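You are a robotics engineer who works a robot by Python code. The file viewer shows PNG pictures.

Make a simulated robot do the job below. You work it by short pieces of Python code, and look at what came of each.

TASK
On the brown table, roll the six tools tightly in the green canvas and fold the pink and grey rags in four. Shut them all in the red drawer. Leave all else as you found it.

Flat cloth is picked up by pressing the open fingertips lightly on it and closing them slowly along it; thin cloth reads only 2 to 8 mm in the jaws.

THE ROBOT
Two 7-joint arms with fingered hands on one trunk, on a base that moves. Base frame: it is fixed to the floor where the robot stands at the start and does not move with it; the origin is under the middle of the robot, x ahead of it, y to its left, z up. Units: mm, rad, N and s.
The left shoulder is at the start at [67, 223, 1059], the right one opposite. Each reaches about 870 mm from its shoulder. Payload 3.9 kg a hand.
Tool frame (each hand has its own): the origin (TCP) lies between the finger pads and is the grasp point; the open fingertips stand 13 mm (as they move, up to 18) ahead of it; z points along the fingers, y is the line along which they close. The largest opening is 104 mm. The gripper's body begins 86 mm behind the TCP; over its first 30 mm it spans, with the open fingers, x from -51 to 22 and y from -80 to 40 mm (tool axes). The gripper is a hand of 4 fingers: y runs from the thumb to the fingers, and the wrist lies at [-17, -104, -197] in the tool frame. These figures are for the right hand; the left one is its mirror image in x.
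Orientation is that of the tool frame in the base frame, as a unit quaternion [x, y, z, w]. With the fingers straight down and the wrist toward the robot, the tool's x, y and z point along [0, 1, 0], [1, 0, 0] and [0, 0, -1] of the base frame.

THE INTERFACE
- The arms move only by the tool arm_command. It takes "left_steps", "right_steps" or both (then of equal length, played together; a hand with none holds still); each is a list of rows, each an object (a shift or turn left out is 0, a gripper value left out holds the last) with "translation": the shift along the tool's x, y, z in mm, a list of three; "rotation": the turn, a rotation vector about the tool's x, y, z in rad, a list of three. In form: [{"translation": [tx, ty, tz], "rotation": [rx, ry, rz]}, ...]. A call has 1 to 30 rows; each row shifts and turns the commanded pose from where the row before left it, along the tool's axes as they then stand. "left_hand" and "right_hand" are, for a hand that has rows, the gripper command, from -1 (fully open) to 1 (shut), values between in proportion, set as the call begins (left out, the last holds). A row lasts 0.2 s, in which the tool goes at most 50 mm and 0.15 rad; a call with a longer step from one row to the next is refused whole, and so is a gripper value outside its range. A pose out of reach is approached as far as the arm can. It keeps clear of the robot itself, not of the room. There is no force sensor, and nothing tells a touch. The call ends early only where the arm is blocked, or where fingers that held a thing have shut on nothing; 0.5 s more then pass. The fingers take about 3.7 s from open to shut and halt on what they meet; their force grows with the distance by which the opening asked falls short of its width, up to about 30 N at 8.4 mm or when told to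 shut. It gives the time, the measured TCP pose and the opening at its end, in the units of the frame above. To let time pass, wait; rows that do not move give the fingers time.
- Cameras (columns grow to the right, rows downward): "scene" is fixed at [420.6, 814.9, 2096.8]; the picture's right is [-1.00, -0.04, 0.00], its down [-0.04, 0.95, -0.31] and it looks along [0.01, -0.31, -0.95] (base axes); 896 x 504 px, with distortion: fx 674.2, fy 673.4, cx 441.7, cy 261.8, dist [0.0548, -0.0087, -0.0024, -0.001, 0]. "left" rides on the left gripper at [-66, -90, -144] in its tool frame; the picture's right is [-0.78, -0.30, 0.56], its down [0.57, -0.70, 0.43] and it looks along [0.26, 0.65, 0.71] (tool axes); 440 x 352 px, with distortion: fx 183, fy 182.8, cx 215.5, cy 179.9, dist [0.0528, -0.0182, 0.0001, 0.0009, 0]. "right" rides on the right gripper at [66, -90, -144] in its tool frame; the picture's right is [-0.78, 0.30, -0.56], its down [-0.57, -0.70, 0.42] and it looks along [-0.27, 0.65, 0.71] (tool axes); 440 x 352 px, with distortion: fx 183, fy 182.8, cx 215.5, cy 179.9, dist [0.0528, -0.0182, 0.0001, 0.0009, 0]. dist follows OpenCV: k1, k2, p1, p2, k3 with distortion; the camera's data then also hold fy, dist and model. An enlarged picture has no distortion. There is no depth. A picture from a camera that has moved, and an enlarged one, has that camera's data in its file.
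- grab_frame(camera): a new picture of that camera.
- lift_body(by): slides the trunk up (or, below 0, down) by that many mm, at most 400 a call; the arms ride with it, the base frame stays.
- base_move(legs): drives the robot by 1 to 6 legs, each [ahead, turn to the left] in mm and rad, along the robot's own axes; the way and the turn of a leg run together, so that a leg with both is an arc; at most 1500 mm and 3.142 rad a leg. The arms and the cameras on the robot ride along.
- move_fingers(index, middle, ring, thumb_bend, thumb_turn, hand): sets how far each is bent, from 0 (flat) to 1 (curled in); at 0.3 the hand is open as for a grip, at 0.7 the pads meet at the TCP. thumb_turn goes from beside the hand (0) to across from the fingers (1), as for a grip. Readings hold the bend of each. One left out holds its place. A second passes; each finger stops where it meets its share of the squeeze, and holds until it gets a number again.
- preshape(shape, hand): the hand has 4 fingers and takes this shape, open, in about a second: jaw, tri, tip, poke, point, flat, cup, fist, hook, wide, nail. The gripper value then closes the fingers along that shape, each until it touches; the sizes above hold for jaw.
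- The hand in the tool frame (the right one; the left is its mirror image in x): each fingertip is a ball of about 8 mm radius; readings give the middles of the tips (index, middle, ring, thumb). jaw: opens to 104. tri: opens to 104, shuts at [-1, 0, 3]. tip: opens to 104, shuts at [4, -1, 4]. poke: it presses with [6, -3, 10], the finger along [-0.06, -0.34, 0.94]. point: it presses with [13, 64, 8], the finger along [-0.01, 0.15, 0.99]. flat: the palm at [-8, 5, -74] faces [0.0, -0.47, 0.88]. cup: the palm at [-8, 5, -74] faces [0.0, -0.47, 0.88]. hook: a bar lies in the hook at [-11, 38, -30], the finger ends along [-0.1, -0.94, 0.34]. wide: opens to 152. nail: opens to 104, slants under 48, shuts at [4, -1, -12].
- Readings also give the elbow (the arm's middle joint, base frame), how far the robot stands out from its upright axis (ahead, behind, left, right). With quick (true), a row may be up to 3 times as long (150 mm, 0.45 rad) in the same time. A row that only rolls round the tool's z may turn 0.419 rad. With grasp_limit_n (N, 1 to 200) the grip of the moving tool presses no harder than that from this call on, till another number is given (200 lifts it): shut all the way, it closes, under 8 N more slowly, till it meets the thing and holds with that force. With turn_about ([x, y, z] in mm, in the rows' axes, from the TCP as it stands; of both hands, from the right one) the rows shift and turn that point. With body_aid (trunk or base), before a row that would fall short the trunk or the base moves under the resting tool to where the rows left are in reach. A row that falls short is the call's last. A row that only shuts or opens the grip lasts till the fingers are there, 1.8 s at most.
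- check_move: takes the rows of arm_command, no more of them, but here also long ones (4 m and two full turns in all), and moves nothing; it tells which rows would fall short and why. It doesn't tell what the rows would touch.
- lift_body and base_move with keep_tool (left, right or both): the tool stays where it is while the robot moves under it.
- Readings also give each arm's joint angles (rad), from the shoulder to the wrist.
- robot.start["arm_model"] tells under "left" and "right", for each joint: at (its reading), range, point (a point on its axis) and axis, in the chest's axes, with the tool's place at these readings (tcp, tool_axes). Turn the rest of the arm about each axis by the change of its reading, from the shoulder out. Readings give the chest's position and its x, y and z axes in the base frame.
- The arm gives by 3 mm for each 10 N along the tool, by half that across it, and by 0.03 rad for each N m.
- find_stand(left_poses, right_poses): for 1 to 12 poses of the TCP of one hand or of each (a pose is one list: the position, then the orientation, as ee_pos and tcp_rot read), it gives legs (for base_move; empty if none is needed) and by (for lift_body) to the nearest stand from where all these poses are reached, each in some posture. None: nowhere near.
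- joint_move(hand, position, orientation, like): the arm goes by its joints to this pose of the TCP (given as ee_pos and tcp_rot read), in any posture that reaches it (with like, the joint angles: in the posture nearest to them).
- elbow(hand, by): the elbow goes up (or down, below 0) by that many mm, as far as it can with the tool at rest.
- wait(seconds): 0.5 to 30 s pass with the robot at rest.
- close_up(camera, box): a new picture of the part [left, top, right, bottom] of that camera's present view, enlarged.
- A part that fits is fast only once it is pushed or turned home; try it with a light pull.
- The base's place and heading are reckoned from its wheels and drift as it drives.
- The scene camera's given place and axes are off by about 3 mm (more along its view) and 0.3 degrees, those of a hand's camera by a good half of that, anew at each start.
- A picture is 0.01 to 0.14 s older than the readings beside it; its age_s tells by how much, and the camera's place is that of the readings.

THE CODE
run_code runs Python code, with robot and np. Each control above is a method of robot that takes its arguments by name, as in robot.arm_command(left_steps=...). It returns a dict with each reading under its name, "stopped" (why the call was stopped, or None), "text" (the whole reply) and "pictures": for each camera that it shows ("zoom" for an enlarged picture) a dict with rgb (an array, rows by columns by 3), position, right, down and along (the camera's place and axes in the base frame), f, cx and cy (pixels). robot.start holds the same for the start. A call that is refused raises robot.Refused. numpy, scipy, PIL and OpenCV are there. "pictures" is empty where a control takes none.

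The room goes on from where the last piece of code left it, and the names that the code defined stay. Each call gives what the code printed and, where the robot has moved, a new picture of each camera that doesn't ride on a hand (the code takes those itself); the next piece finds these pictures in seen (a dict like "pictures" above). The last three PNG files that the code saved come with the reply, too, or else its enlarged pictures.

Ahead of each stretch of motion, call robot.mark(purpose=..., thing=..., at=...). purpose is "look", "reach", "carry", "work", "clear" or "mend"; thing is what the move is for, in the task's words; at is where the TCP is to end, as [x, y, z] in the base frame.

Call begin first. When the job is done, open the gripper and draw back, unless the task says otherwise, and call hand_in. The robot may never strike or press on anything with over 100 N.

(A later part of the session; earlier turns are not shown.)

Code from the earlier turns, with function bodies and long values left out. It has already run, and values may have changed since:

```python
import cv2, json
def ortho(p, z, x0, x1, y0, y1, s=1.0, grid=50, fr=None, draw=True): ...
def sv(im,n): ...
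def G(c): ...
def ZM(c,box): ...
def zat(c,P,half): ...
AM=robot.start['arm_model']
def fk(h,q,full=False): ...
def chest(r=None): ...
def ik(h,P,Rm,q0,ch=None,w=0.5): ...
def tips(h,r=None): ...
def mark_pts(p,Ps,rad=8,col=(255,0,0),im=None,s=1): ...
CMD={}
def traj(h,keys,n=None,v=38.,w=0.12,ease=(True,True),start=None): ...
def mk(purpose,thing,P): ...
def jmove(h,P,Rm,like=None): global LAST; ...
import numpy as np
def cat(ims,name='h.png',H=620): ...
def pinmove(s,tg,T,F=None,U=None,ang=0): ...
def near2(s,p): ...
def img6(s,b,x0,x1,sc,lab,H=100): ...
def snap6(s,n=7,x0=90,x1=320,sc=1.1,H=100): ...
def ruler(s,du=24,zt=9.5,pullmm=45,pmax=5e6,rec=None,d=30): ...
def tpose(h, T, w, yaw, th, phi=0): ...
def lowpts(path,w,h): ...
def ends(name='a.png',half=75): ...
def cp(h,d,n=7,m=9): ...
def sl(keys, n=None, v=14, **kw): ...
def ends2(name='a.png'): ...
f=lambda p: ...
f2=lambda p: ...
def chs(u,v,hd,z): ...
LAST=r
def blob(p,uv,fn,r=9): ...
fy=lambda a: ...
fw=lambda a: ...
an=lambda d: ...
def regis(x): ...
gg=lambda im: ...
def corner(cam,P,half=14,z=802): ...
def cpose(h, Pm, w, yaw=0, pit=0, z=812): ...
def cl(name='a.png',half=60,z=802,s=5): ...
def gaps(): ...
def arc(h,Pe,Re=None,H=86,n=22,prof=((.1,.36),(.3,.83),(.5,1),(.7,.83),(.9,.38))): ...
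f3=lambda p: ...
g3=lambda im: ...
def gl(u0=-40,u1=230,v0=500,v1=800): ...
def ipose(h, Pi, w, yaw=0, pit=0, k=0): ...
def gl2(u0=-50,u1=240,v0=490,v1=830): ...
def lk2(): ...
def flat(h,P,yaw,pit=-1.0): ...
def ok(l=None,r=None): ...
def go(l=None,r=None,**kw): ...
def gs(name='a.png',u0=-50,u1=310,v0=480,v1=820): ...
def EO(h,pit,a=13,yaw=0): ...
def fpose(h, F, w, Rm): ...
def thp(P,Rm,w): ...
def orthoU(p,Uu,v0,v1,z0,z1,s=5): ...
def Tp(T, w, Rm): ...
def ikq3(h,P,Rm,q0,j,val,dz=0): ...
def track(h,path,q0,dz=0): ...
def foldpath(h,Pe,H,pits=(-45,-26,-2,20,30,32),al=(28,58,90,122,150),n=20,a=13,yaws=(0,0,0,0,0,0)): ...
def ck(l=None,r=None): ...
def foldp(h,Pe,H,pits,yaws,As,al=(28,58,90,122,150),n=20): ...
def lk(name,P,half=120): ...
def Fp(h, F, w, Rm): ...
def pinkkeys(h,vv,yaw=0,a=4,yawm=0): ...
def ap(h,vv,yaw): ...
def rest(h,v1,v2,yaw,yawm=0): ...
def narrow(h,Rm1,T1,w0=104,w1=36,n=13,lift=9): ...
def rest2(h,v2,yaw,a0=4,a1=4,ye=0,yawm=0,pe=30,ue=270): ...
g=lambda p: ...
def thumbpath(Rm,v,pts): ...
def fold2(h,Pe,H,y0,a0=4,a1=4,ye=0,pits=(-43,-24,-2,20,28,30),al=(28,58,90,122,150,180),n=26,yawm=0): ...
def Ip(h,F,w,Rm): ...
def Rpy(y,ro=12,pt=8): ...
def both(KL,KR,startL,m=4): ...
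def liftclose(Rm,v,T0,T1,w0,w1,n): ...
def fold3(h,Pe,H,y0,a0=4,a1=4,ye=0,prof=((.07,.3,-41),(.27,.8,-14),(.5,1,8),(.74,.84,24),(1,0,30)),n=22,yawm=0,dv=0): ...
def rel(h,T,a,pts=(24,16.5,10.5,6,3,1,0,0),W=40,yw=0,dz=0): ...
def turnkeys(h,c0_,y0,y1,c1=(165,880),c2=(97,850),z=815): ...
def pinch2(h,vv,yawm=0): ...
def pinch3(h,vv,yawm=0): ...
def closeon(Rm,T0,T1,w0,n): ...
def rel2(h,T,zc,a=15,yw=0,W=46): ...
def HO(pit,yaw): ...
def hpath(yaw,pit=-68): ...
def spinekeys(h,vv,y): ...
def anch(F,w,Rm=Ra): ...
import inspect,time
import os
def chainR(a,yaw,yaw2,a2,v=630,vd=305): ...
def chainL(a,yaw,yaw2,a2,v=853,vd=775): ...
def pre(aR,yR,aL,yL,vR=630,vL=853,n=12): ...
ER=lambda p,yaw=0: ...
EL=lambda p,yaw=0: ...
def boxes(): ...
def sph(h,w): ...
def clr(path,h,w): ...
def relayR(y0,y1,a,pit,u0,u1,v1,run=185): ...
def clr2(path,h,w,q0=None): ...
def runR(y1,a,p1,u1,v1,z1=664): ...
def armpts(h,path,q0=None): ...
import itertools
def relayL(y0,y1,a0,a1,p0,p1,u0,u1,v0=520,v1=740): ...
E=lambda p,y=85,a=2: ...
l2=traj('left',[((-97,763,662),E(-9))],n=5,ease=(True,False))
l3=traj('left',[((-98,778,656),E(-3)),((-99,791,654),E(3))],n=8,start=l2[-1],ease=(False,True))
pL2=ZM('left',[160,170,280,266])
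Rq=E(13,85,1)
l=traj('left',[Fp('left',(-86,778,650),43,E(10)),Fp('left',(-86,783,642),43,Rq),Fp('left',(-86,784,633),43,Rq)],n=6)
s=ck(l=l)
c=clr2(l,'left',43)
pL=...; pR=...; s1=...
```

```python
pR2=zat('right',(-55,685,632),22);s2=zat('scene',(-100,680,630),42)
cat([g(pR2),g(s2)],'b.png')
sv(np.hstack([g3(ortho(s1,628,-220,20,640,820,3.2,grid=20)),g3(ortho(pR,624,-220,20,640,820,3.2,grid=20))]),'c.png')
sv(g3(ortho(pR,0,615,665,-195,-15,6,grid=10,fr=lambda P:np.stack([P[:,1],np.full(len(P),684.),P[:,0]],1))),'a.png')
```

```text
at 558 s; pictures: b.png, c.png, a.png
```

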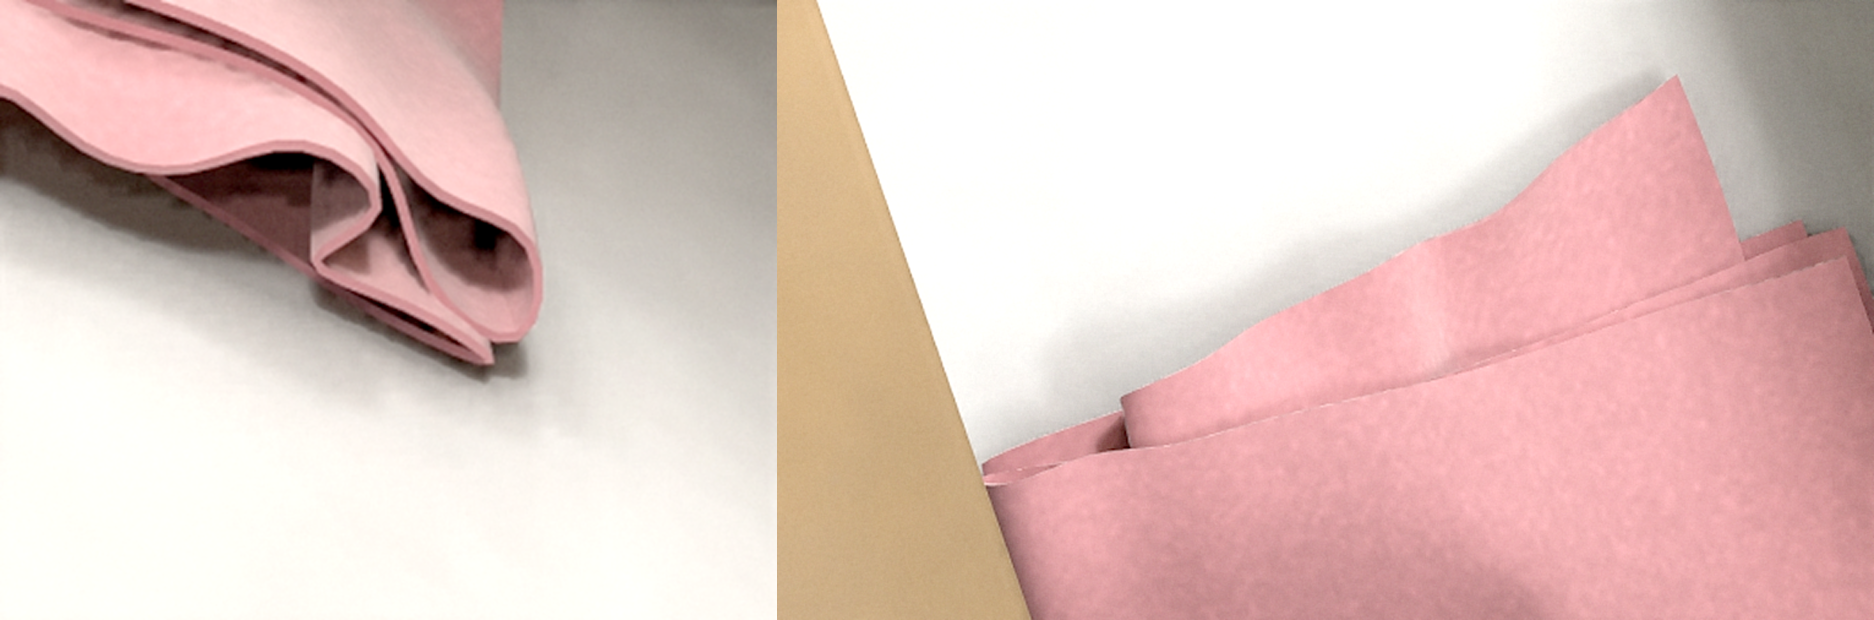

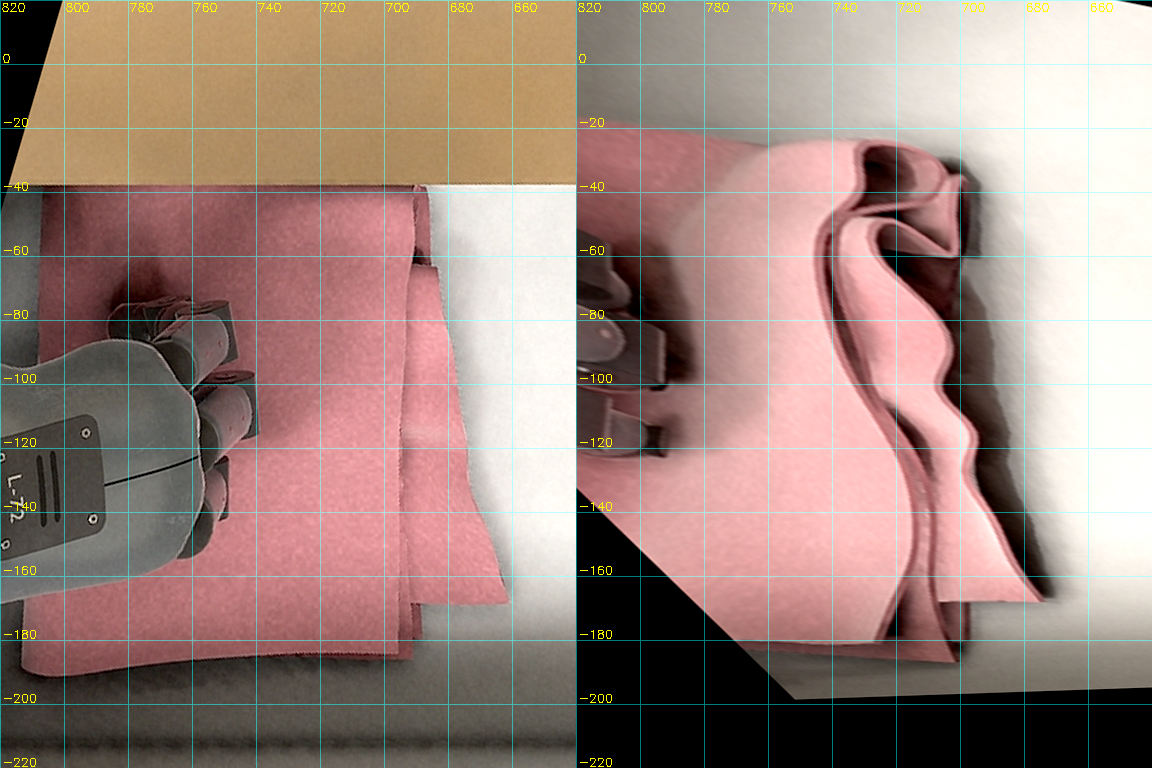

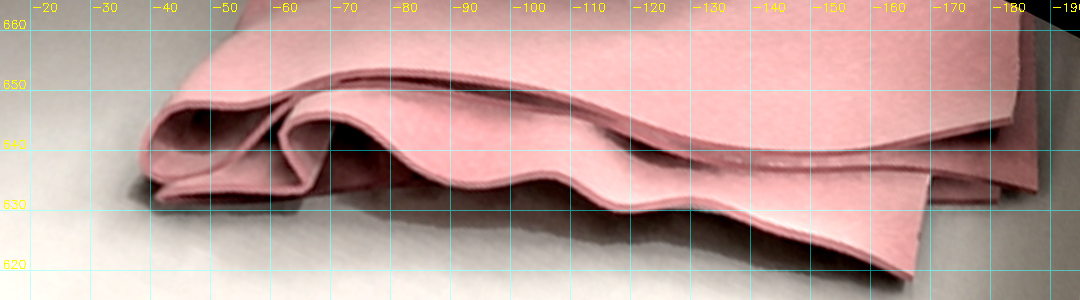

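```python
sR=ZM('scene',[330,240,510,390]);sv(g3(ortho(sR,822,160,310,220,520,4.5,grid=20)),'a.png')
e1=zat('scene',(230,490,815),22);e2=zat('scene',(230,255,815),22);cat([g(e1),g(e2)],'b.png')
```

```text
at 558 s; pictures: a.png
```

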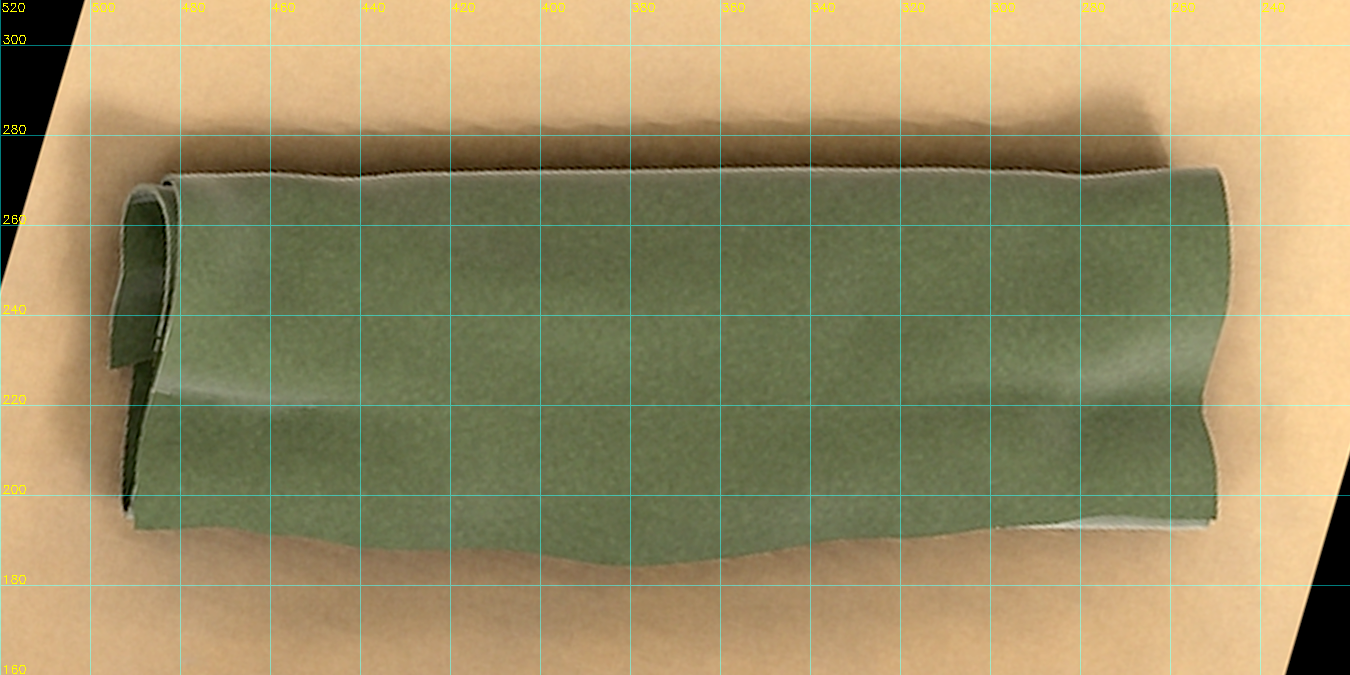

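View /workdir/runs/start0/b.png

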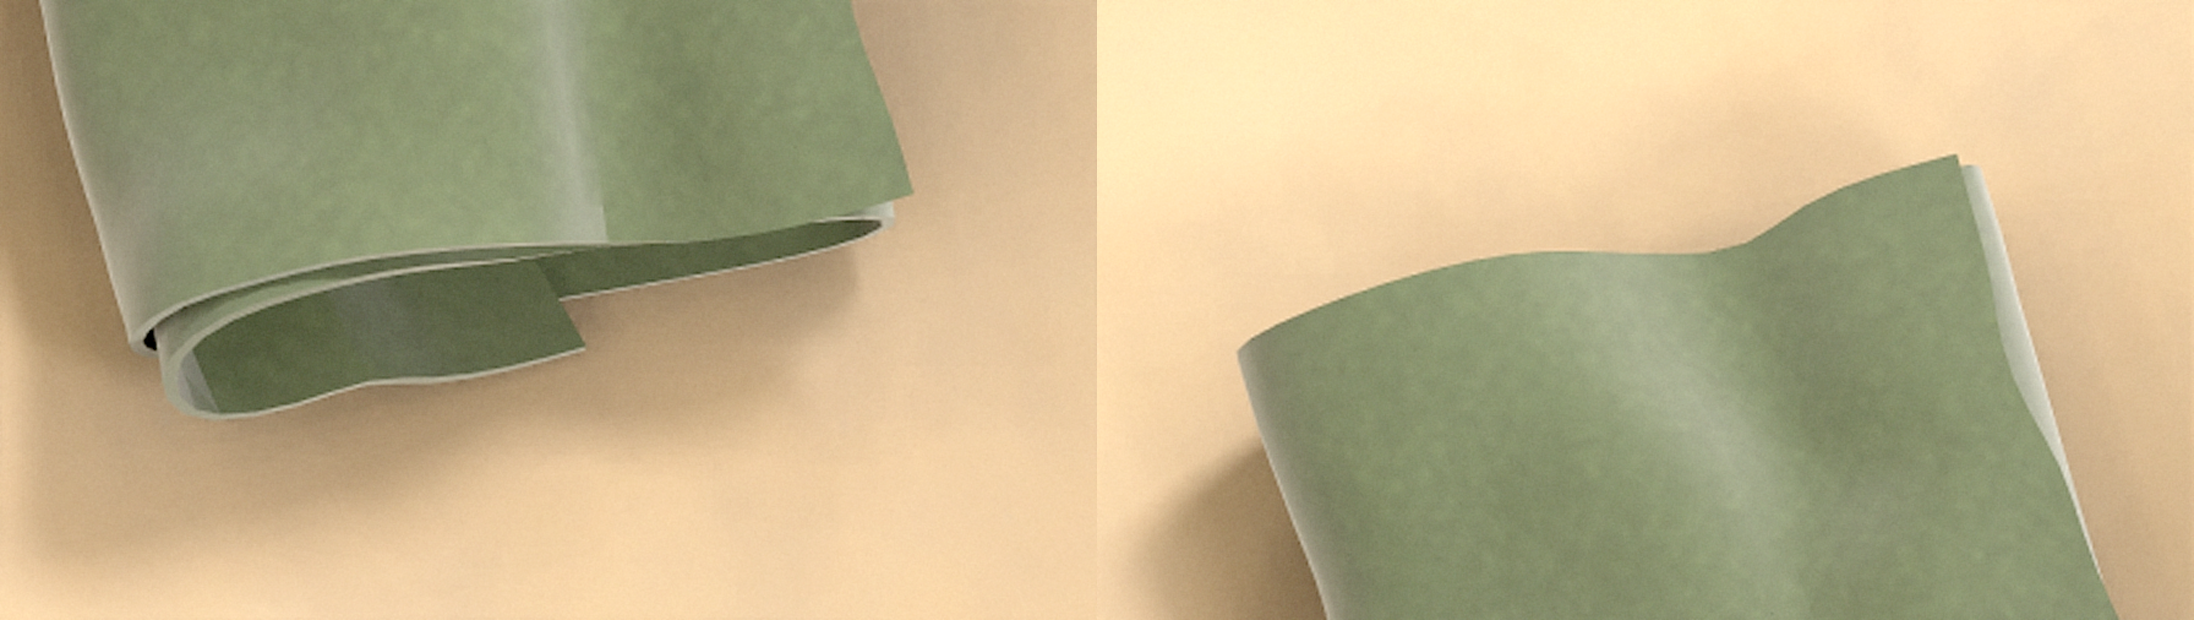

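```python
import glob
print(sorted([(os.path.basename(p),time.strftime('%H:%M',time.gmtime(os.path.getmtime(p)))) for p in glob.glob('*')],key=lambda x:x[1]))
print(robot.start.keys())
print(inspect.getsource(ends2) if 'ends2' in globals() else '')
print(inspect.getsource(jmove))
```

```text
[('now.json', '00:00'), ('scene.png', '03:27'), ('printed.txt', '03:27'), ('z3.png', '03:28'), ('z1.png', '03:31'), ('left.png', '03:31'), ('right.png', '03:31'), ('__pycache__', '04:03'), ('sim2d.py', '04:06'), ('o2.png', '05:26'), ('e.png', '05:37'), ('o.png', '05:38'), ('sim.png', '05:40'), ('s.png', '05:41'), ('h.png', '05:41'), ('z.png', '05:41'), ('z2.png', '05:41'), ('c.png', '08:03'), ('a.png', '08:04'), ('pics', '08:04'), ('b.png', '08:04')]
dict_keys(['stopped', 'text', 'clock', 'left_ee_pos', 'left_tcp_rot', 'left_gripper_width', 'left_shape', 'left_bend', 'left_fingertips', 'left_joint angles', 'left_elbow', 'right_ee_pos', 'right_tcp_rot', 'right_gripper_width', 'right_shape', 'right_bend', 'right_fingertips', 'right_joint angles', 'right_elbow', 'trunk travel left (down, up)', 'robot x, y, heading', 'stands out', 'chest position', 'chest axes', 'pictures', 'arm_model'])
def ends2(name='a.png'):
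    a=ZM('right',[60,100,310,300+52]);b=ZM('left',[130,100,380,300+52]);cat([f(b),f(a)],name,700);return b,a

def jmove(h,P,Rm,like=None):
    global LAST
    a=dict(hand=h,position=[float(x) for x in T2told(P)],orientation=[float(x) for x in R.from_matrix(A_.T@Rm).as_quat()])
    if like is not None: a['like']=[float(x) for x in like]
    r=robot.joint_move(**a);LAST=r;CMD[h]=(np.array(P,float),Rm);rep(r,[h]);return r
at 558 s; pictures: none, as the robot has not moved
```

View /workdir/runs/start0/h.png

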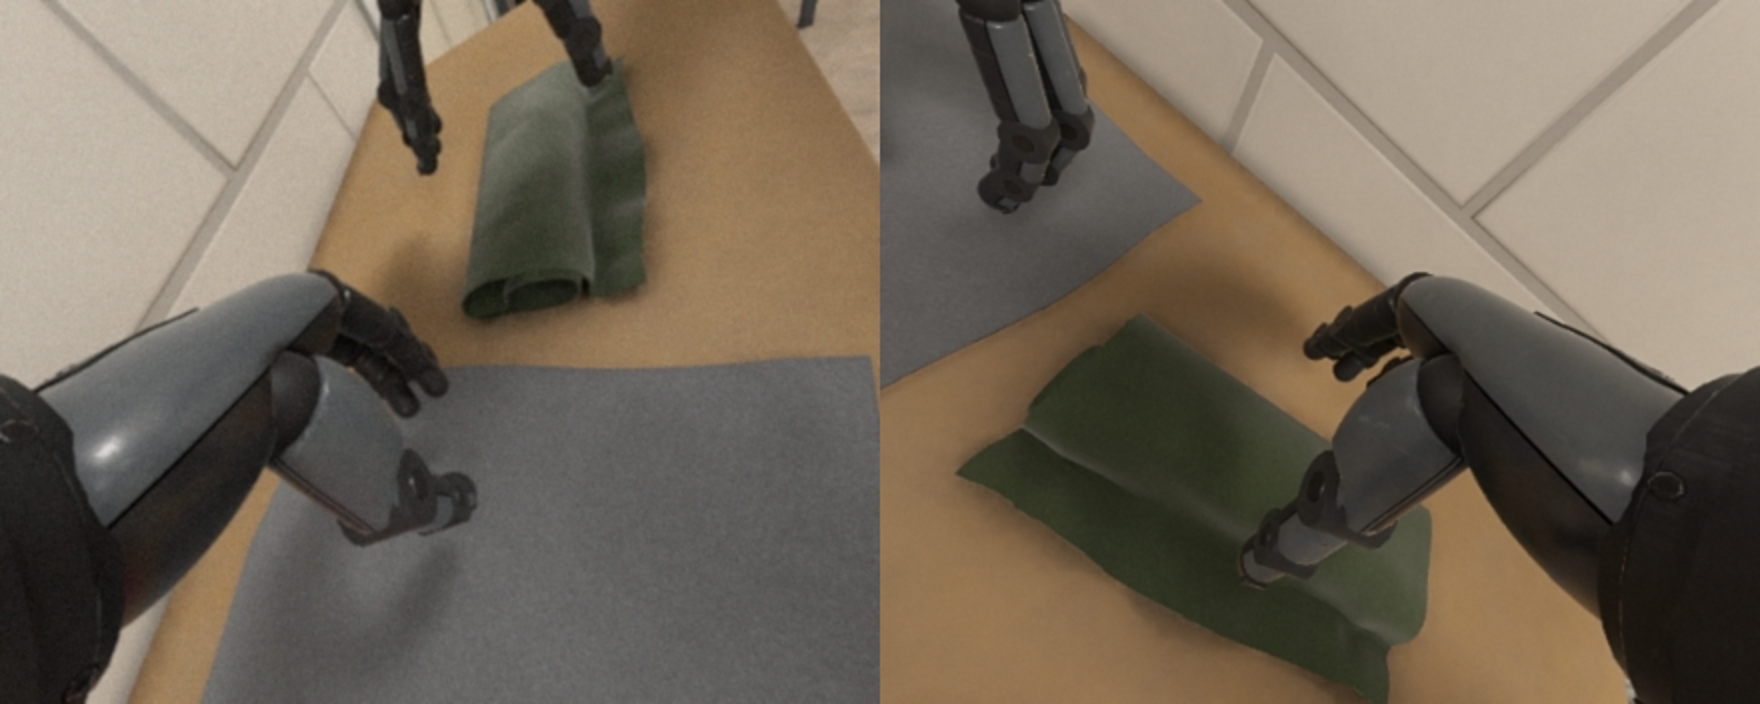

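View /workdir/runs/start0/e.png

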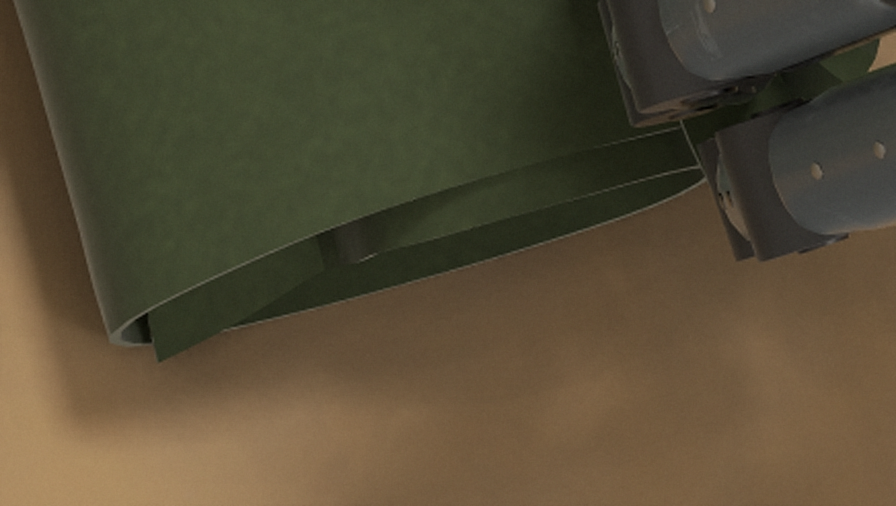

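View /workdir/runs/start0/z1.png

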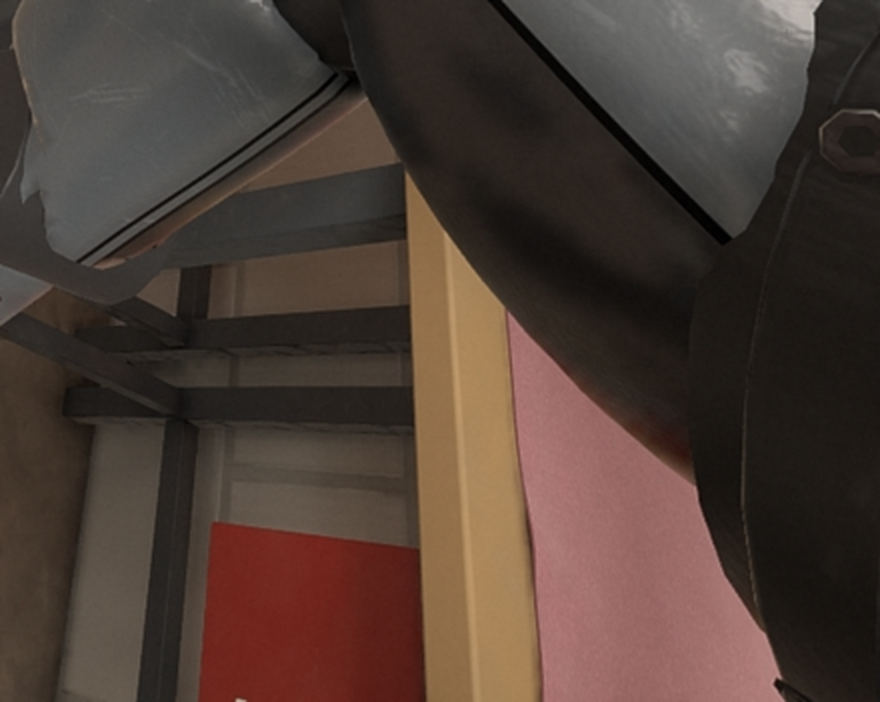

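View /workdir/runs/start0/sim.png

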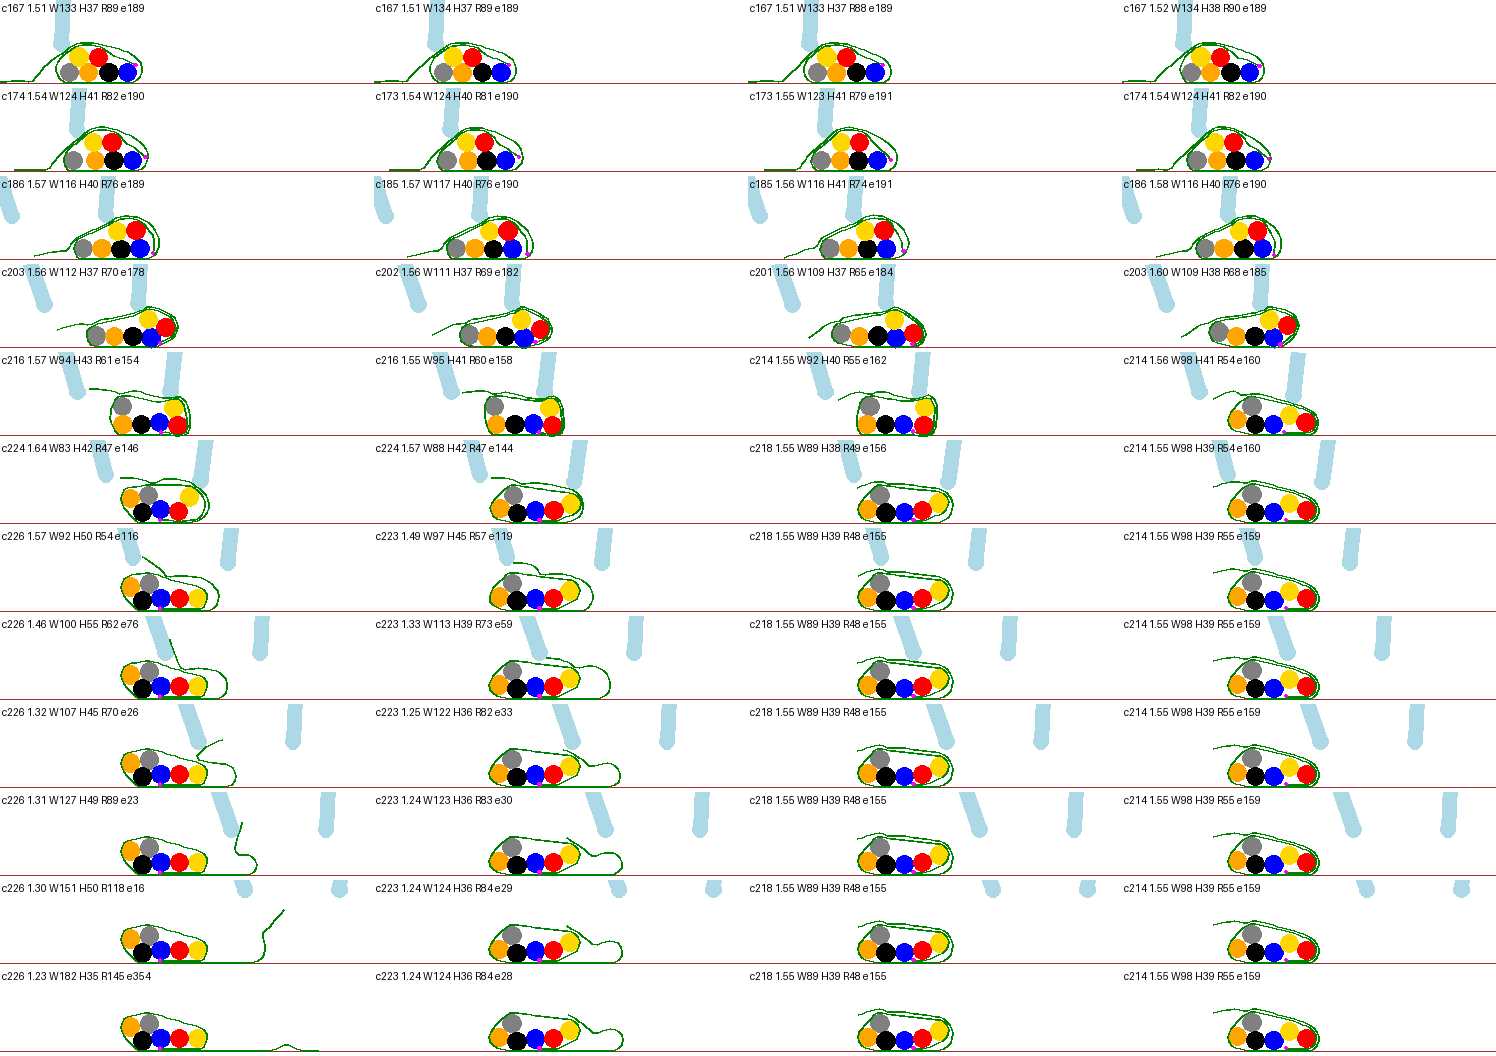

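```python
print(chest()[0],LAST['right_joint angles'],LAST['left_joint angles'])
def sols(h,P,Rm,n=40,seed=0):
    rg=np.random.default_rng(seed);lo,hi=np.array(AM[h]['range']).T;out=[];c,C=chest()
    for i in range(n):
        q0=lo+(hi-lo)*rg.random(7);q0[:4]=np.array([.6,1.1,-1.6,1.8])+rg.normal(0,.4,4)
        q,e=ik(h,P,Rm,q0,w=.05)
        if e<1: out.append((q,c+C@fk(h,q,True)[2][3],np.minimum(q-lo,hi-q).min()))
    return out
for h,T in (('right',(230,272,811.5)),('left',(230,472,811.5))):
    P,Rm=tpose(h,T,44,70,42);S=sols(h,P,Rm,30)
    print(h,P.round(),len(S))
    for q,E_,m in sorted(S,key=lambda s:s[0][4])[::2]: print('  ',q.round(2),E_.round(),round(m,2))
```

```text
[-320.23  625.65 1209.2 ] [1.04, 1.628, -2.536, 1.89, -2.087, -0.468, 3.007] [1.108, 0.925, -2.407, 1.918, -0.278, -0.213, 1.021]
right [235. 292. 833.] 26
   [ 0.77  1.3  -1.53  0.87 -2.76 -1.4  -2.23] [ -39.  186. 1158.] 0.1
   [ 1.08  1.18 -2.26  0.78 -2.27 -1.54 -2.37] [   3.  218. 1174.] 0.31
   [ 0.17  0.67  0.25  0.74 -1.16  1.63  1.19] [-112.  247.  996.] 0.38
   [ 0.15  1.02 -0.5   0.85 -0.37  1.39  1.01] [-118.  192. 1051.] 0.61
   [ 0.26  1.18 -0.91  0.94  0.01  1.33  0.86] [-105.  175. 1090.] 0.67
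   [ 0.39  1.27 -1.23  1.    0.25  1.32  0.75] [ -90.  170. 1116.] 0.68
   [ 0.51  1.31 -1.45  1.04  0.39  1.33  0.68] [ -78.  170. 1132.] 0.68
   [ 0.58  1.32 -1.57  1.05  0.46  1.34  0.65] [ -70.  172. 1140.] 0.67
   [ 0.64  1.33 -1.67  1.07  0.52  1.35  0.62] [ -64.  173. 1146.] 0.66
   [ 0.74  1.33 -1.83  1.08  0.61  1.37  0.57] [ -54.  177. 1155.] 0.64
   [ 0.88  1.31 -2.07  1.11  0.74  1.41  0.51] [ -38.  185. 1167.] 0.5
   [ 1.13  1.2  -2.55  1.14  1.03  1.52  0.4 ] [  -2.  212. 1185.] 0.02
   [ 0.25  1.19 -0.51  1.    2.84 -1.33 -1.93] [-100.  171. 1101.] 0.02
left [241. 452. 829.] 26
   [ 1.17  0.2  -1.52  0.93 -2.84 -0.42 -2.2 ] [  -3.  871. 1099.] 0.02
   [ 1.42  0.08 -2.07  0.8  -1.99 -0.65 -2.5 ] [  14.  829. 1146.] 0.48
   [ 0.5  -0.23 -0.38  0.76 -1.52  0.78  1.34] [-121.  791.  974.] 0.18
   [ 0.62 -0.03 -0.85  0.81 -0.94  0.58  1.26] [-97. 834. 983.] 0.37
   [ 0.67  0.02 -0.99  0.84 -0.74  0.52  1.2 ] [-88. 846. 989.] 0.42
   [ 0.69  0.05 -1.07  0.86 -0.61  0.49  1.15] [-83. 853. 993.] 0.45
   [ 0.78  0.12 -1.27  0.94 -0.21  0.4   0.96] [ -67.  870. 1008.] 0.52
   [ 0.83  0.15 -1.35  0.98 -0.02  0.37  0.85] [ -59.  876. 1016.] 0.55
   [ 0.97  0.22 -1.56  1.12  0.62  0.32  0.43] [ -34.  888. 1048.] 0.62
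   [ 1.02  0.23 -1.61  1.15  0.8   0.32  0.31] [ -26.  889. 1059.] 0.63
   [ 1.28  0.2  -1.91  1.22  1.44  0.49  0.02] [   6.  870. 1120.] 0.6
   [ 1.5   0.08 -2.22  1.2   1.78  0.71  0.04] [  19.  824. 1166.] 0.35
   [ 1.65 -0.1  -2.48  1.18  2.03  0.91  0.13] [  12.  773. 1189.] 0.08
at 558 s; pictures: none, as the robot has not moved
```

```python
def carry(y0,y1,th1,ua,ub,dv=168,a1=0,zb=652):
    out={}
    for h,T,sg in (('right',(230,272,811.5),1),('left',(230,472,811.5),-1)):
        P,Rm=tpose(h,T,44,y0,42);P=P+[-5,-12*sg,4];dz=P[2]-837;du=P[0]-230
        O_=lambda y,th,a=0:EO(h,-th,a,sg*y)
        ks=[((205+du,P[1]+10,915+dz),O_(y0,42)),((80+du,P[1]+dv*.5,930+dz),O_((y0+y1)/2,38)),((ua+25+du,P[1]+dv*.95,905+dz),O_(y1,32,a1/2)),((ua+du,P[1]+dv,800+dz),O_(y1,26,a1)),((ua+du,P[1]+dv,700+dz),O_(y1,th1,a1)),((ub+du,P[1]+dv,zb+dz),O_(y1,th1,a1))]
        out[h]=[(P,Rm)]+traj(h,ks,n=24,start=(P,Rm))
    return out
Q0={'right':[0.51,1.31,-1.45,1.04,0.39,1.33,0.68],'left':[0.8,0.13,-1.3,0.96,-0.1,0.38,0.9]}
for o in ((70,80,22,-130,-70),(70,85,20,-130,-70),(75,85,15,-130,-70),(70,75,15,-130,-70)):
    C_=carry(*o)
    for h in ('right','left'):
        A=armpts(h,C_[h],Q0[h]);print(o,h,'maxerr',round(max(a_3[4] for a_3 in A),1),clr2(C_[h][3:],h,0,A[2][3]))
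        if o==(70,80,22,-130,-70):
            for i in (0,6,12,18,24): print('     ',A[i][3].round(2),A[i][1].round(2),A[i][2].round())
```

```text
(70, 80, 22, -130, -70) right maxerr 0.0 {'table': (26, 'mcpR', 21), 'front': (7, 'cam', 19), 'floor': (16, 'thumb', 21)}
      [ 0.5   1.32 -1.45  1.03  0.39  1.36  0.68] [-0.77  0.15 -0.62] [ -80.  168. 1135.]
      [ 0.42  1.86 -1.42  1.83  0.43  1.13  0.54] [-0.85  0.14 -0.5 ] [-149.  139. 1270.]
      [ 0.27  2.17 -1.61  2.41  0.38  0.94  0.13] [-0.98  0.15 -0.12] [-189.  160. 1345.]
      [ 0.66  1.75 -2.28  2.36  0.7   0.61 -0.48] [-0.84  0.36  0.4 ] [-141.  137. 1242.]
      [ 0.6   1.29 -2.13  1.9   0.98  0.65 -0.47] [-0.84  0.39  0.39] [ -78.  171. 1131.]
(70, 80, 22, -130, -70) left maxerr 0.0 {'table': (24, 'mcpR', 21), 'front': (6, 'forearm', 18), 'floor': (12, 'thumb', 21), 'lwall': (14, 'forearm', 21)}
      [ 0.79  0.19 -1.31  1.04 -0.12  0.37  0.92] [-0.62 -0.07 -0.78] [ -65.  890. 1012.]
      [ 0.83  0.67 -1.4   1.78 -0.21  0.1   1.14] [-0.46  0.07 -0.88] [ -82. 1016. 1061.]
      [ 0.62  1.13 -1.51  2.32 -0.41  0.04  1.08] [-0.52  0.18 -0.84] [-184. 1110. 1102.]
      [ 0.32  1.08 -1.6   2.15 -0.58  0.03  0.89] [-0.69  0.25 -0.68] [-246. 1104. 1060.]
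      [ 0.29  0.76 -1.51  1.6  -0.5   0.22  0.79] [-0.75  0.24 -0.61] [-227. 1041.  991.]
(70, 85, 20, -130, -70) right maxerr 0.0 {'table': (19, 'wrist', 21), 'front': (20, 'cam', 19), 'floor': (17, 'thumb', 21)}
(70, 85, 20, -130, -70) left maxerr 0.0 {'table': (14, 'wrist', 21), 'front': (20, 'forearm', 18), 'floor': (13, 'thumb', 21), 'lwall': (12, 'forearm', 21)}
(75, 85, 15, -130, -70) right maxerr 0.0 {'table': (21, 'wrist', 21), 'front': (27, 'cam', 19), 'floor': (17, 'thumb', 21)}
(75, 85, 15, -130, -70) left maxerr 0.0 {'table': (15, 'wrist', 21), 'front': (28, 'cam', 19), 'floor': (13, 'thumb', 21), 'lwall': (25, 'forearm', 21)}
(70, 75, 15, -130, -70) right maxerr 1.1 {'table': (24, 'mcpR', 21), 'front': (18, 'cam', 19), 'floor': (17, 'thumb', 21)}
(70, 75, 15, -130, -70) left maxerr 0.0 {'table': (23, 'mcpR', 21), 'front': (13, 'forearm', 18), 'floor': (13, 'thumb', 21), 'lwall': (35, 'forearm', 21)}
at 558 s; pictures: none, as the robot has not moved
```

```python
PLp=tpose('left',(230,514,812),44,70,42);PRp=tpose('right',(230,229,812),44,70,42)
P,Rm=CMD['left']
l=traj('left',[(P+[0,-3,25],Rm),((-98,775,750),E(0,82)),((-80,720,845),E(-15,78)),((60,610,885),E(-32,73,0)),(PLp[0]+[-25,18,32],PLp[1]),PLp],n=22)
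print(ck(l=l),clr2(l,'left',44))
r=traj('right',[((-110,315,770),EO('right',-3,3,52)),((-85,320,860),EO('right',-14,2,46))],n=8)
print(ck(r=r),clr2(r,'right',48))
qa=armpts('right',r)[-1][3];HR=(PRp[0]+[-15,-10,42],PRp[1]);qb,e=ik('right',*HR,np.array(Q0['right']));print(qa.round(2),qb.round(2),e)
c,C=chest();path=[]
for s in np.linspace(0,1,11):
    p,Ro=fk('right',qa+(qb-qa)*s);path.append((c+C@p,C@Ro));print(s.round(1),path[-1][0].round(),(C@Ro)[:,2].round(2),(C@Ro)[:,1].round(2))
print(clr(path,'right',46))
```

```text
OK {'table': (-2, 'thumb', 21), 'lwall': (14, 'thumbmid', 0), 'floor': (17, 'middle', 0)}
right hand(row 2: joint 3, 7 at its end (1 is at the shoulder); short by 21.0 mm and 0.035 rad; another p {'table': (38, 'pipR', 2)}
[-1.13  2.55 -0.57  2.19 -1.68 -1.24  2.98] [ 0.5   1.42 -1.45  1.02  0.39  1.45  0.72] 0.00019912013047727458
0.0 [-88. 322. 859.] [ 0.18  0.17 -0.97] [0.66 0.71 0.25]
0.1 [-28. 213. 828.] [ 0.26 -0.24 -0.94] [0.71 0.7  0.02]
0.2 [  2. 111. 820.] [ 0.18 -0.53 -0.83] [ 0.8   0.57 -0.19]
0.3 [  4.  37. 815.] [ 0.   -0.66 -0.75] [ 0.84  0.41 -0.36]
0.4 [ -6.   1. 802.] [-0.18 -0.65 -0.73] [ 0.83  0.3  -0.48]
0.5 [-10.   2. 781.] [-0.32 -0.54 -0.78] [ 0.78  0.31 -0.54]
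0.6 [  5.  32. 763.] [-0.37 -0.35 -0.86] [ 0.75  0.44 -0.5 ]
0.7 [ 42.  82. 757.] [-0.32 -0.12 -0.94] [ 0.72  0.61 -0.32]
0.8 [ 97. 138. 772.] [-0.18  0.14 -0.97] [ 0.66  0.75 -0.02]
0.9 [160. 193. 812.] [ 0.01  0.4  -0.92] [0.52 0.78 0.35]
1.0 [220. 239. 876.] [ 0.23  0.63 -0.74] [0.25 0.7  0.67]
{'table': (-14, 'pipI', 5)}
at 558 s; pictures: scene
```

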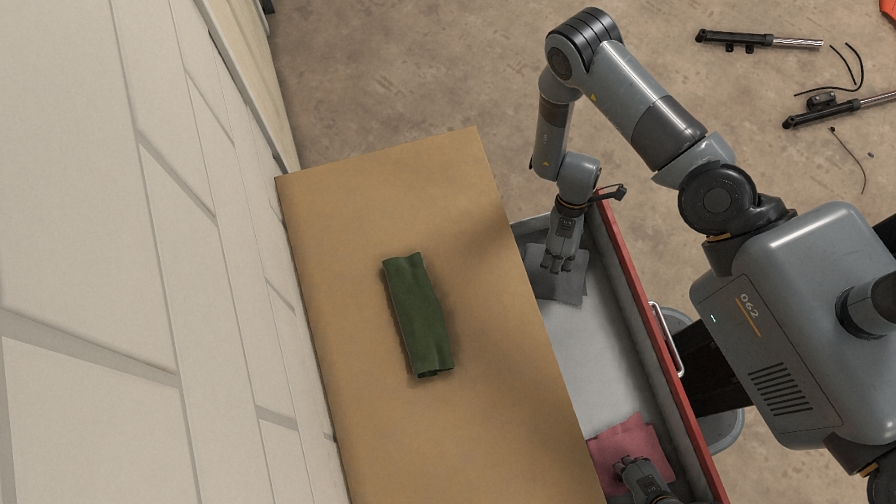

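```python
def lin(h,qa,qb,n=11):
    c,C=chest();return [(c+C@fk(h,qa+(qb-qa)*s)[0],C@fk(h,qa+(qb-qa)*s)[1]) for s in np.linspace(0,1,n)]
HR=(PRp[0]+[-20,-5,60],PRp[1]);qb,e=ik('right',*HR,np.array(Q0['right']))
for k1,k2 in (
  (((-112,345,770),(6,0,46)),((-70,400,890),(8,0,40))),
  (((-112,345,770),(6,0,46)),((-40,380,900),(12,-5,40))),
  (((-112,335,770),(4,0,40)),((-50,350,900),(5,-4,25))),
  (((-112,345,770),(8,-3,50)),((-50,400,900),(15,-8,50))),
  (((-112,345,770),(6,0,46)),((-70,440,900),(0,0,45))),):
    r=traj('right',[(k[0],EO('right',*k[1])) for k in (k1,k2)],n=9)
    A=armpts('right',r);qa=A[-1][3];pa=lin('right',qa,qb)
    print(ck(r=r),clr2(r,'right',48),qa.round(2),round(max(a_3[4] for a_3 in A),1));print('    ',[p[0].round().astype(int).tolist() for p in pa[1:-1]])
```

```text
right hand(row 7: joint 4 at its end (1 is at the shoulder); short by 22.0 mm and 0.035 rad; the last pos {'table': (35, 'pipR', 2)} [ 1.5   2.55 -2.51  2.49 -1.59  0.45  2.47] 27.2
     [[-70, 337, 859], [-70, 292, 854], [-57, 261, 855], [-33, 242, 858], [1, 236, 861], [41, 238, 864], [85, 246, 867], [131, 253, 873], [176, 255, 882]]
OK {'table': (35, 'pipR', 2)} [ 1.57  2.54 -2.36  2.49 -1.59  0.65  2.61] 1.2
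     [[-47, 335, 890], [-45, 300, 888], [-31, 276, 889], [-9, 262, 892], [22, 257, 893], [58, 258, 893], [99, 262, 892], [140, 264, 892], [180, 260, 892]]
right hand(row 7: joint 4, 7 at its end (1 is at the shoulder); short by 7.0 mm and 0.017 rad; another po {'table': (36, 'pipR', 2)} [ 1.15  2.55 -2.26  2.49 -1.21  0.23  2.34] 23.3
     [[-49, 306, 872], [-46, 273, 862], [-32, 249, 857], [-8, 235, 855], [23, 231, 854], [59, 233, 856], [99, 240, 860], [140, 246, 868], [180, 249, 879]]
right hand(row 6: joint 2, 7 at its end (1 is at the shoulder); short by 12.0 mm and 0.017 rad; another p {'table': (34, 'pipR', 2)} [ 1.42  2.32 -2.2   2.49 -1.47  0.63  2.55] 6.2
     [[-46, 364, 890], [-36, 336, 885], [-19, 317, 883], [4, 306, 882], [33, 299, 882], [68, 295, 882], [105, 291, 883], [144, 284, 885], [182, 269, 888]]
right hand(row 7: joint 3, 4 at its end (1 is at the shoulder); short by 36.0 mm and 0.017 rad; the last  {'table': (35, 'pipR', 2)} [ 1.48  2.37 -2.55  2.49 -1.42  0.27  2.31] 40.6
     [[-53, 374, 853], [-50, 328, 840], [-36, 294, 835], [-14, 273, 835], [17, 263, 837], [54, 261, 842], [95, 263, 849], [138, 264, 860], [179, 260, 875]]
at 558 s; pictures: scene
```

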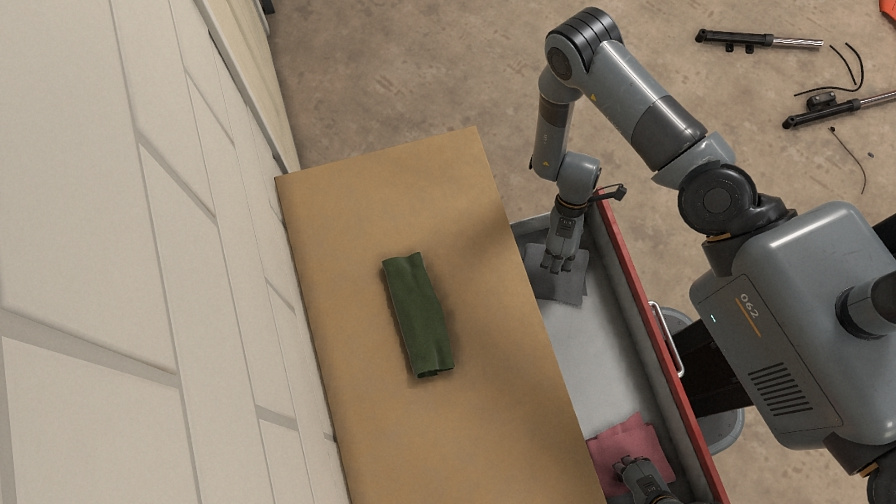

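```python
best=[]
for p1,p2,p3,aa,y2 in itertools.product((6,),(10,16),(2,12),(-5,-12),(42,52)):
    ks=[((-110,342,770),EO('right',p1,0,47)),((-62,362,845),EO('right',p2,aa,y2)),((15,335,875),EO('right',p3,aa,y2+4)),((125,265,878),EO('right',-20,aa/2,63)),(PRp[0]+[-18,-6,28],PRp[1]),PRp]
    r=traj('right',ks,n=24);A=armpts('right',r);Q=np.array([a_3[3] for a_3 in A])
    s=ck(r=r);print((p2,p3,aa,y2),s[:70],round(max(a_3[4] for a_3 in A),1),'max',Q.max(0).round(2)[[1,3,6]],'j6min',Q[8:,5].min().round(2),'dq',np.abs(np.diff(Q,axis=0)).max().round(2),Q[-1].round(2))
```

```text
(10, 2, -5, 42) right hand(row 7: joint 7 at its end (1 is at the shoulder); short by  159.0 max [2.55 2.43 2.98] j6min -1.25 dq 1.1 [-1.13  2.43 -0.08  1.68 -1.71 -1.04  2.98]
(10, 2, -5, 52) right hand(row 7: joint 2, 7 at its end (1 is at the shoulder); short  159.0 max [2.55 2.4  2.98] j6min -1.24 dq 1.47 [-1.13  2.43 -0.08  1.68 -1.71 -1.04  2.98]
(10, 2, -12, 42) right hand(row 6: joint 7 at its end (1 is at the shoulder); short by  159.0 max [2.55 2.42 2.98] j6min -1.25 dq 1.06 [-1.13  2.43 -0.08  1.68 -1.71 -1.04  2.98]
(10, 2, -12, 52) right hand(row 6: joint 7 at its end (1 is at the shoulder); short by  159.0 max [2.55 2.38 2.98] j6min -1.25 dq 1.23 [-1.13  2.43 -0.08  1.68 -1.71 -1.04  2.98]
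(10, 12, -5, 42) right hand(row 7: joint 7 at its end (1 is at the shoulder); short by  12.5 max [2.32 2.43 2.98] j6min 0.27 dq 1.2 [ 0.81  1.24 -2.08  0.88  0.77  1.55  0.57]
(10, 12, -5, 52) right hand(row 6: joint 7 at its end (1 is at the shoulder); short by  40.2 max [2.48 2.41 2.98] j6min -0.05 dq 1.27 [ 0.61  1.25 -1.67  0.83  0.52  1.5   0.67]
(10, 12, -12, 42) right hand(row 5: joint 7 at its end (1 is at the shoulder); short by  33.3 max [2.33 2.41 2.98] j6min 0.37 dq 1.93 [ 0.67  1.26 -1.8   0.84  0.6   1.52  0.64]
(10, 12, -12, 52) right hand(row 5: joint 7 at its end (1 is at the shoulder); short by  49.7 max [2.5  2.4  2.98] j6min 0.39 dq 1.94 [ 0.49  1.22 -1.41  0.78  0.35  1.49  0.74]
(16, 2, -5, 42) OK 0.0 max [2.38 2.41 2.98] j6min 0.36 dq 0.3 [ 0.94  1.2  -2.36  0.9   0.95  1.61  0.51]
(16, 2, -5, 52) right hand(row 7: joint 7 at its end (1 is at the shoulder); short by  0.0 max [2.31 2.39 2.98] j6min 0.44 dq 0.55 [ 0.94  1.2  -2.37  0.9   0.95  1.61  0.51]
(16, 2, -12, 42) right hand(row 6: joint 7 at its end (1 is at the shoulder); short by  8.5 max [2.32 2.41 2.98] j6min 0.28 dq 1.23 [ 0.76  1.25 -1.99  0.87  0.71  1.54  0.6 ]
(16, 2, -12, 52) right hand(row 6: joint 7 at its end (1 is at the shoulder); short by  20.5 max [2.43 2.38 2.98] j6min 0.32 dq 1.2 [ 0.57  1.25 -1.59  0.82  0.47  1.5   0.69]
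(16, 12, -5, 42) OK 0.0 max [2.23 2.41 2.97] j6min 0.43 dq 0.27 [ 0.94  1.2  -2.36  0.9   0.95  1.61  0.51]
(16, 12, -5, 52) right hand(row 7: joint 7 at its end (1 is at the shoulder); short by  0.0 max [2.18 2.4  2.98] j6min 0.44 dq 0.6 [ 0.89  1.22 -2.26  0.89  0.88  1.58  0.53]
(16, 12, -12, 42) right hand(row 5: joint 7 at its end (1 is at the shoulder); short by  14.7 max [2.26 2.4  2.98] j6min 0.34 dq 1.85 [ 0.61  1.25 -1.68  0.83  0.52  1.51  0.67]
(16, 12, -12, 52) right hand(row 5: joint 7 at its end (1 is at the shoulder); short by  29.1 max [2.42 2.38 2.98] j6min 0.39 dq 1.77 [ 0.5   1.23 -1.43  0.79  0.36  1.49  0.74]
at 558 s; pictures: scene
```

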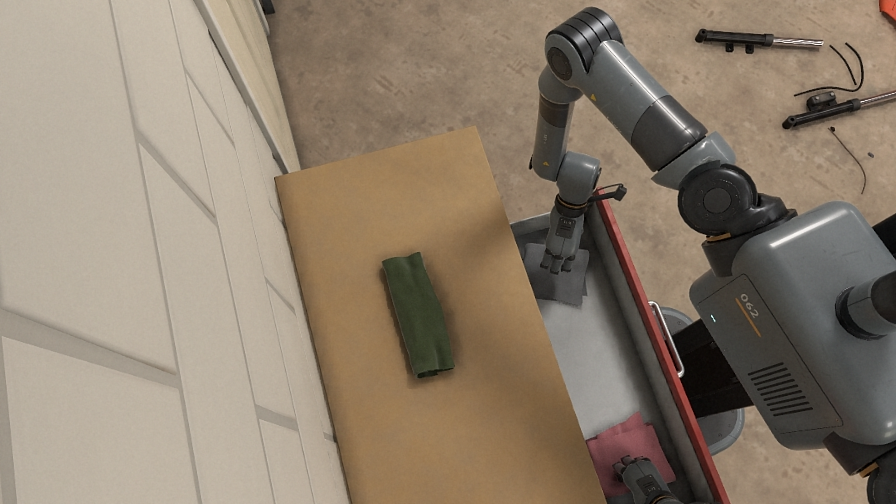

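```python
PLp=tpose('left',(230,514,815),44,70,42);PRp=tpose('right',(230,229,815),44,70,42)
ks=[((-110,342,770),EO('right',7,0,46)),((-62,362,845),EO('right',17,-4,40)),((15,335,875),EO('right',9,-4,45)),((125,265,878),EO('right',-20,-2,63)),(PRp[0]+[-18,-6,25],PRp[1]),PRp]
r=traj('right',ks,n=25)
P,Rm=CMD['left']
l=traj('left',[(P+[0,-3,25],Rm),((-98,775,750),E(0,82)),((-80,720,845),E(-15,78)),((60,615,885),E(-32,73,0)),(PLp[0]+[-25,18,30],PLp[1]),PLp],n=25)
s=ck(l,r);cl_,cr_=clr2(l[:-3],'left',44),clr2(r[:-3],'right',46);print(s,cl_,cr_)
if s=='OK' and min(v[0] for c in (cl_,cr_) for k,v in c.items() if k!='floor')>=10:
    mk('reach','green canvas roll',r[-1][0]);go(l,r,lw=44,rw=44)
    pL=zat('left',(230,490,818),75);pR=zat('right',(230,252,818),75)
    cat([mark_pts(p,tips(h),0.5,s=2,col=(0,255,255),im=cv2.resize(g(p),None,fx=2,fy=2)) for p,h in((pL,'left'),(pR,'right'))],'a.png')
    s1=ZM('scene',[480,190,720,504]);sv(g(s1),'c.png')
```

```text
OK {'table': (34, 'thumb', 21), 'lwall': (14, 'thumbmid', 0), 'floor': (15, 'middle', 0)} {'table': (29, 'ring', 6)}
t 563.5 stopped None
  left [241.2 496.2 832.3] err [ 0.6  1.9 -0.3] [0.  0.1 0.1] w 44.2 q [ 0.83  0.3  -1.38  1.12  0.05  0.37  0.82] 
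    tips [[241.5, 469.8, 849.7], [259.7, 476.0, 849.6], [279.0, 486.2, 852.3], [233.7, 516.3, 810.6]]
  right [233.6 249.7 836.7] err [-1.8  1.   0.1] [0.1 0.1 0.3] w 44.6 q [ 0.82  1.26 -2.08  0.91  0.76  1.55  0.57] 
    tips [[232.0, 276.7, 853.3], [252.3, 269.5, 853.7], [271.6, 261.2, 856.2], [226.2, 229.2, 813.2]]
at 563 s; pictures: scene, a.png, c.png
```

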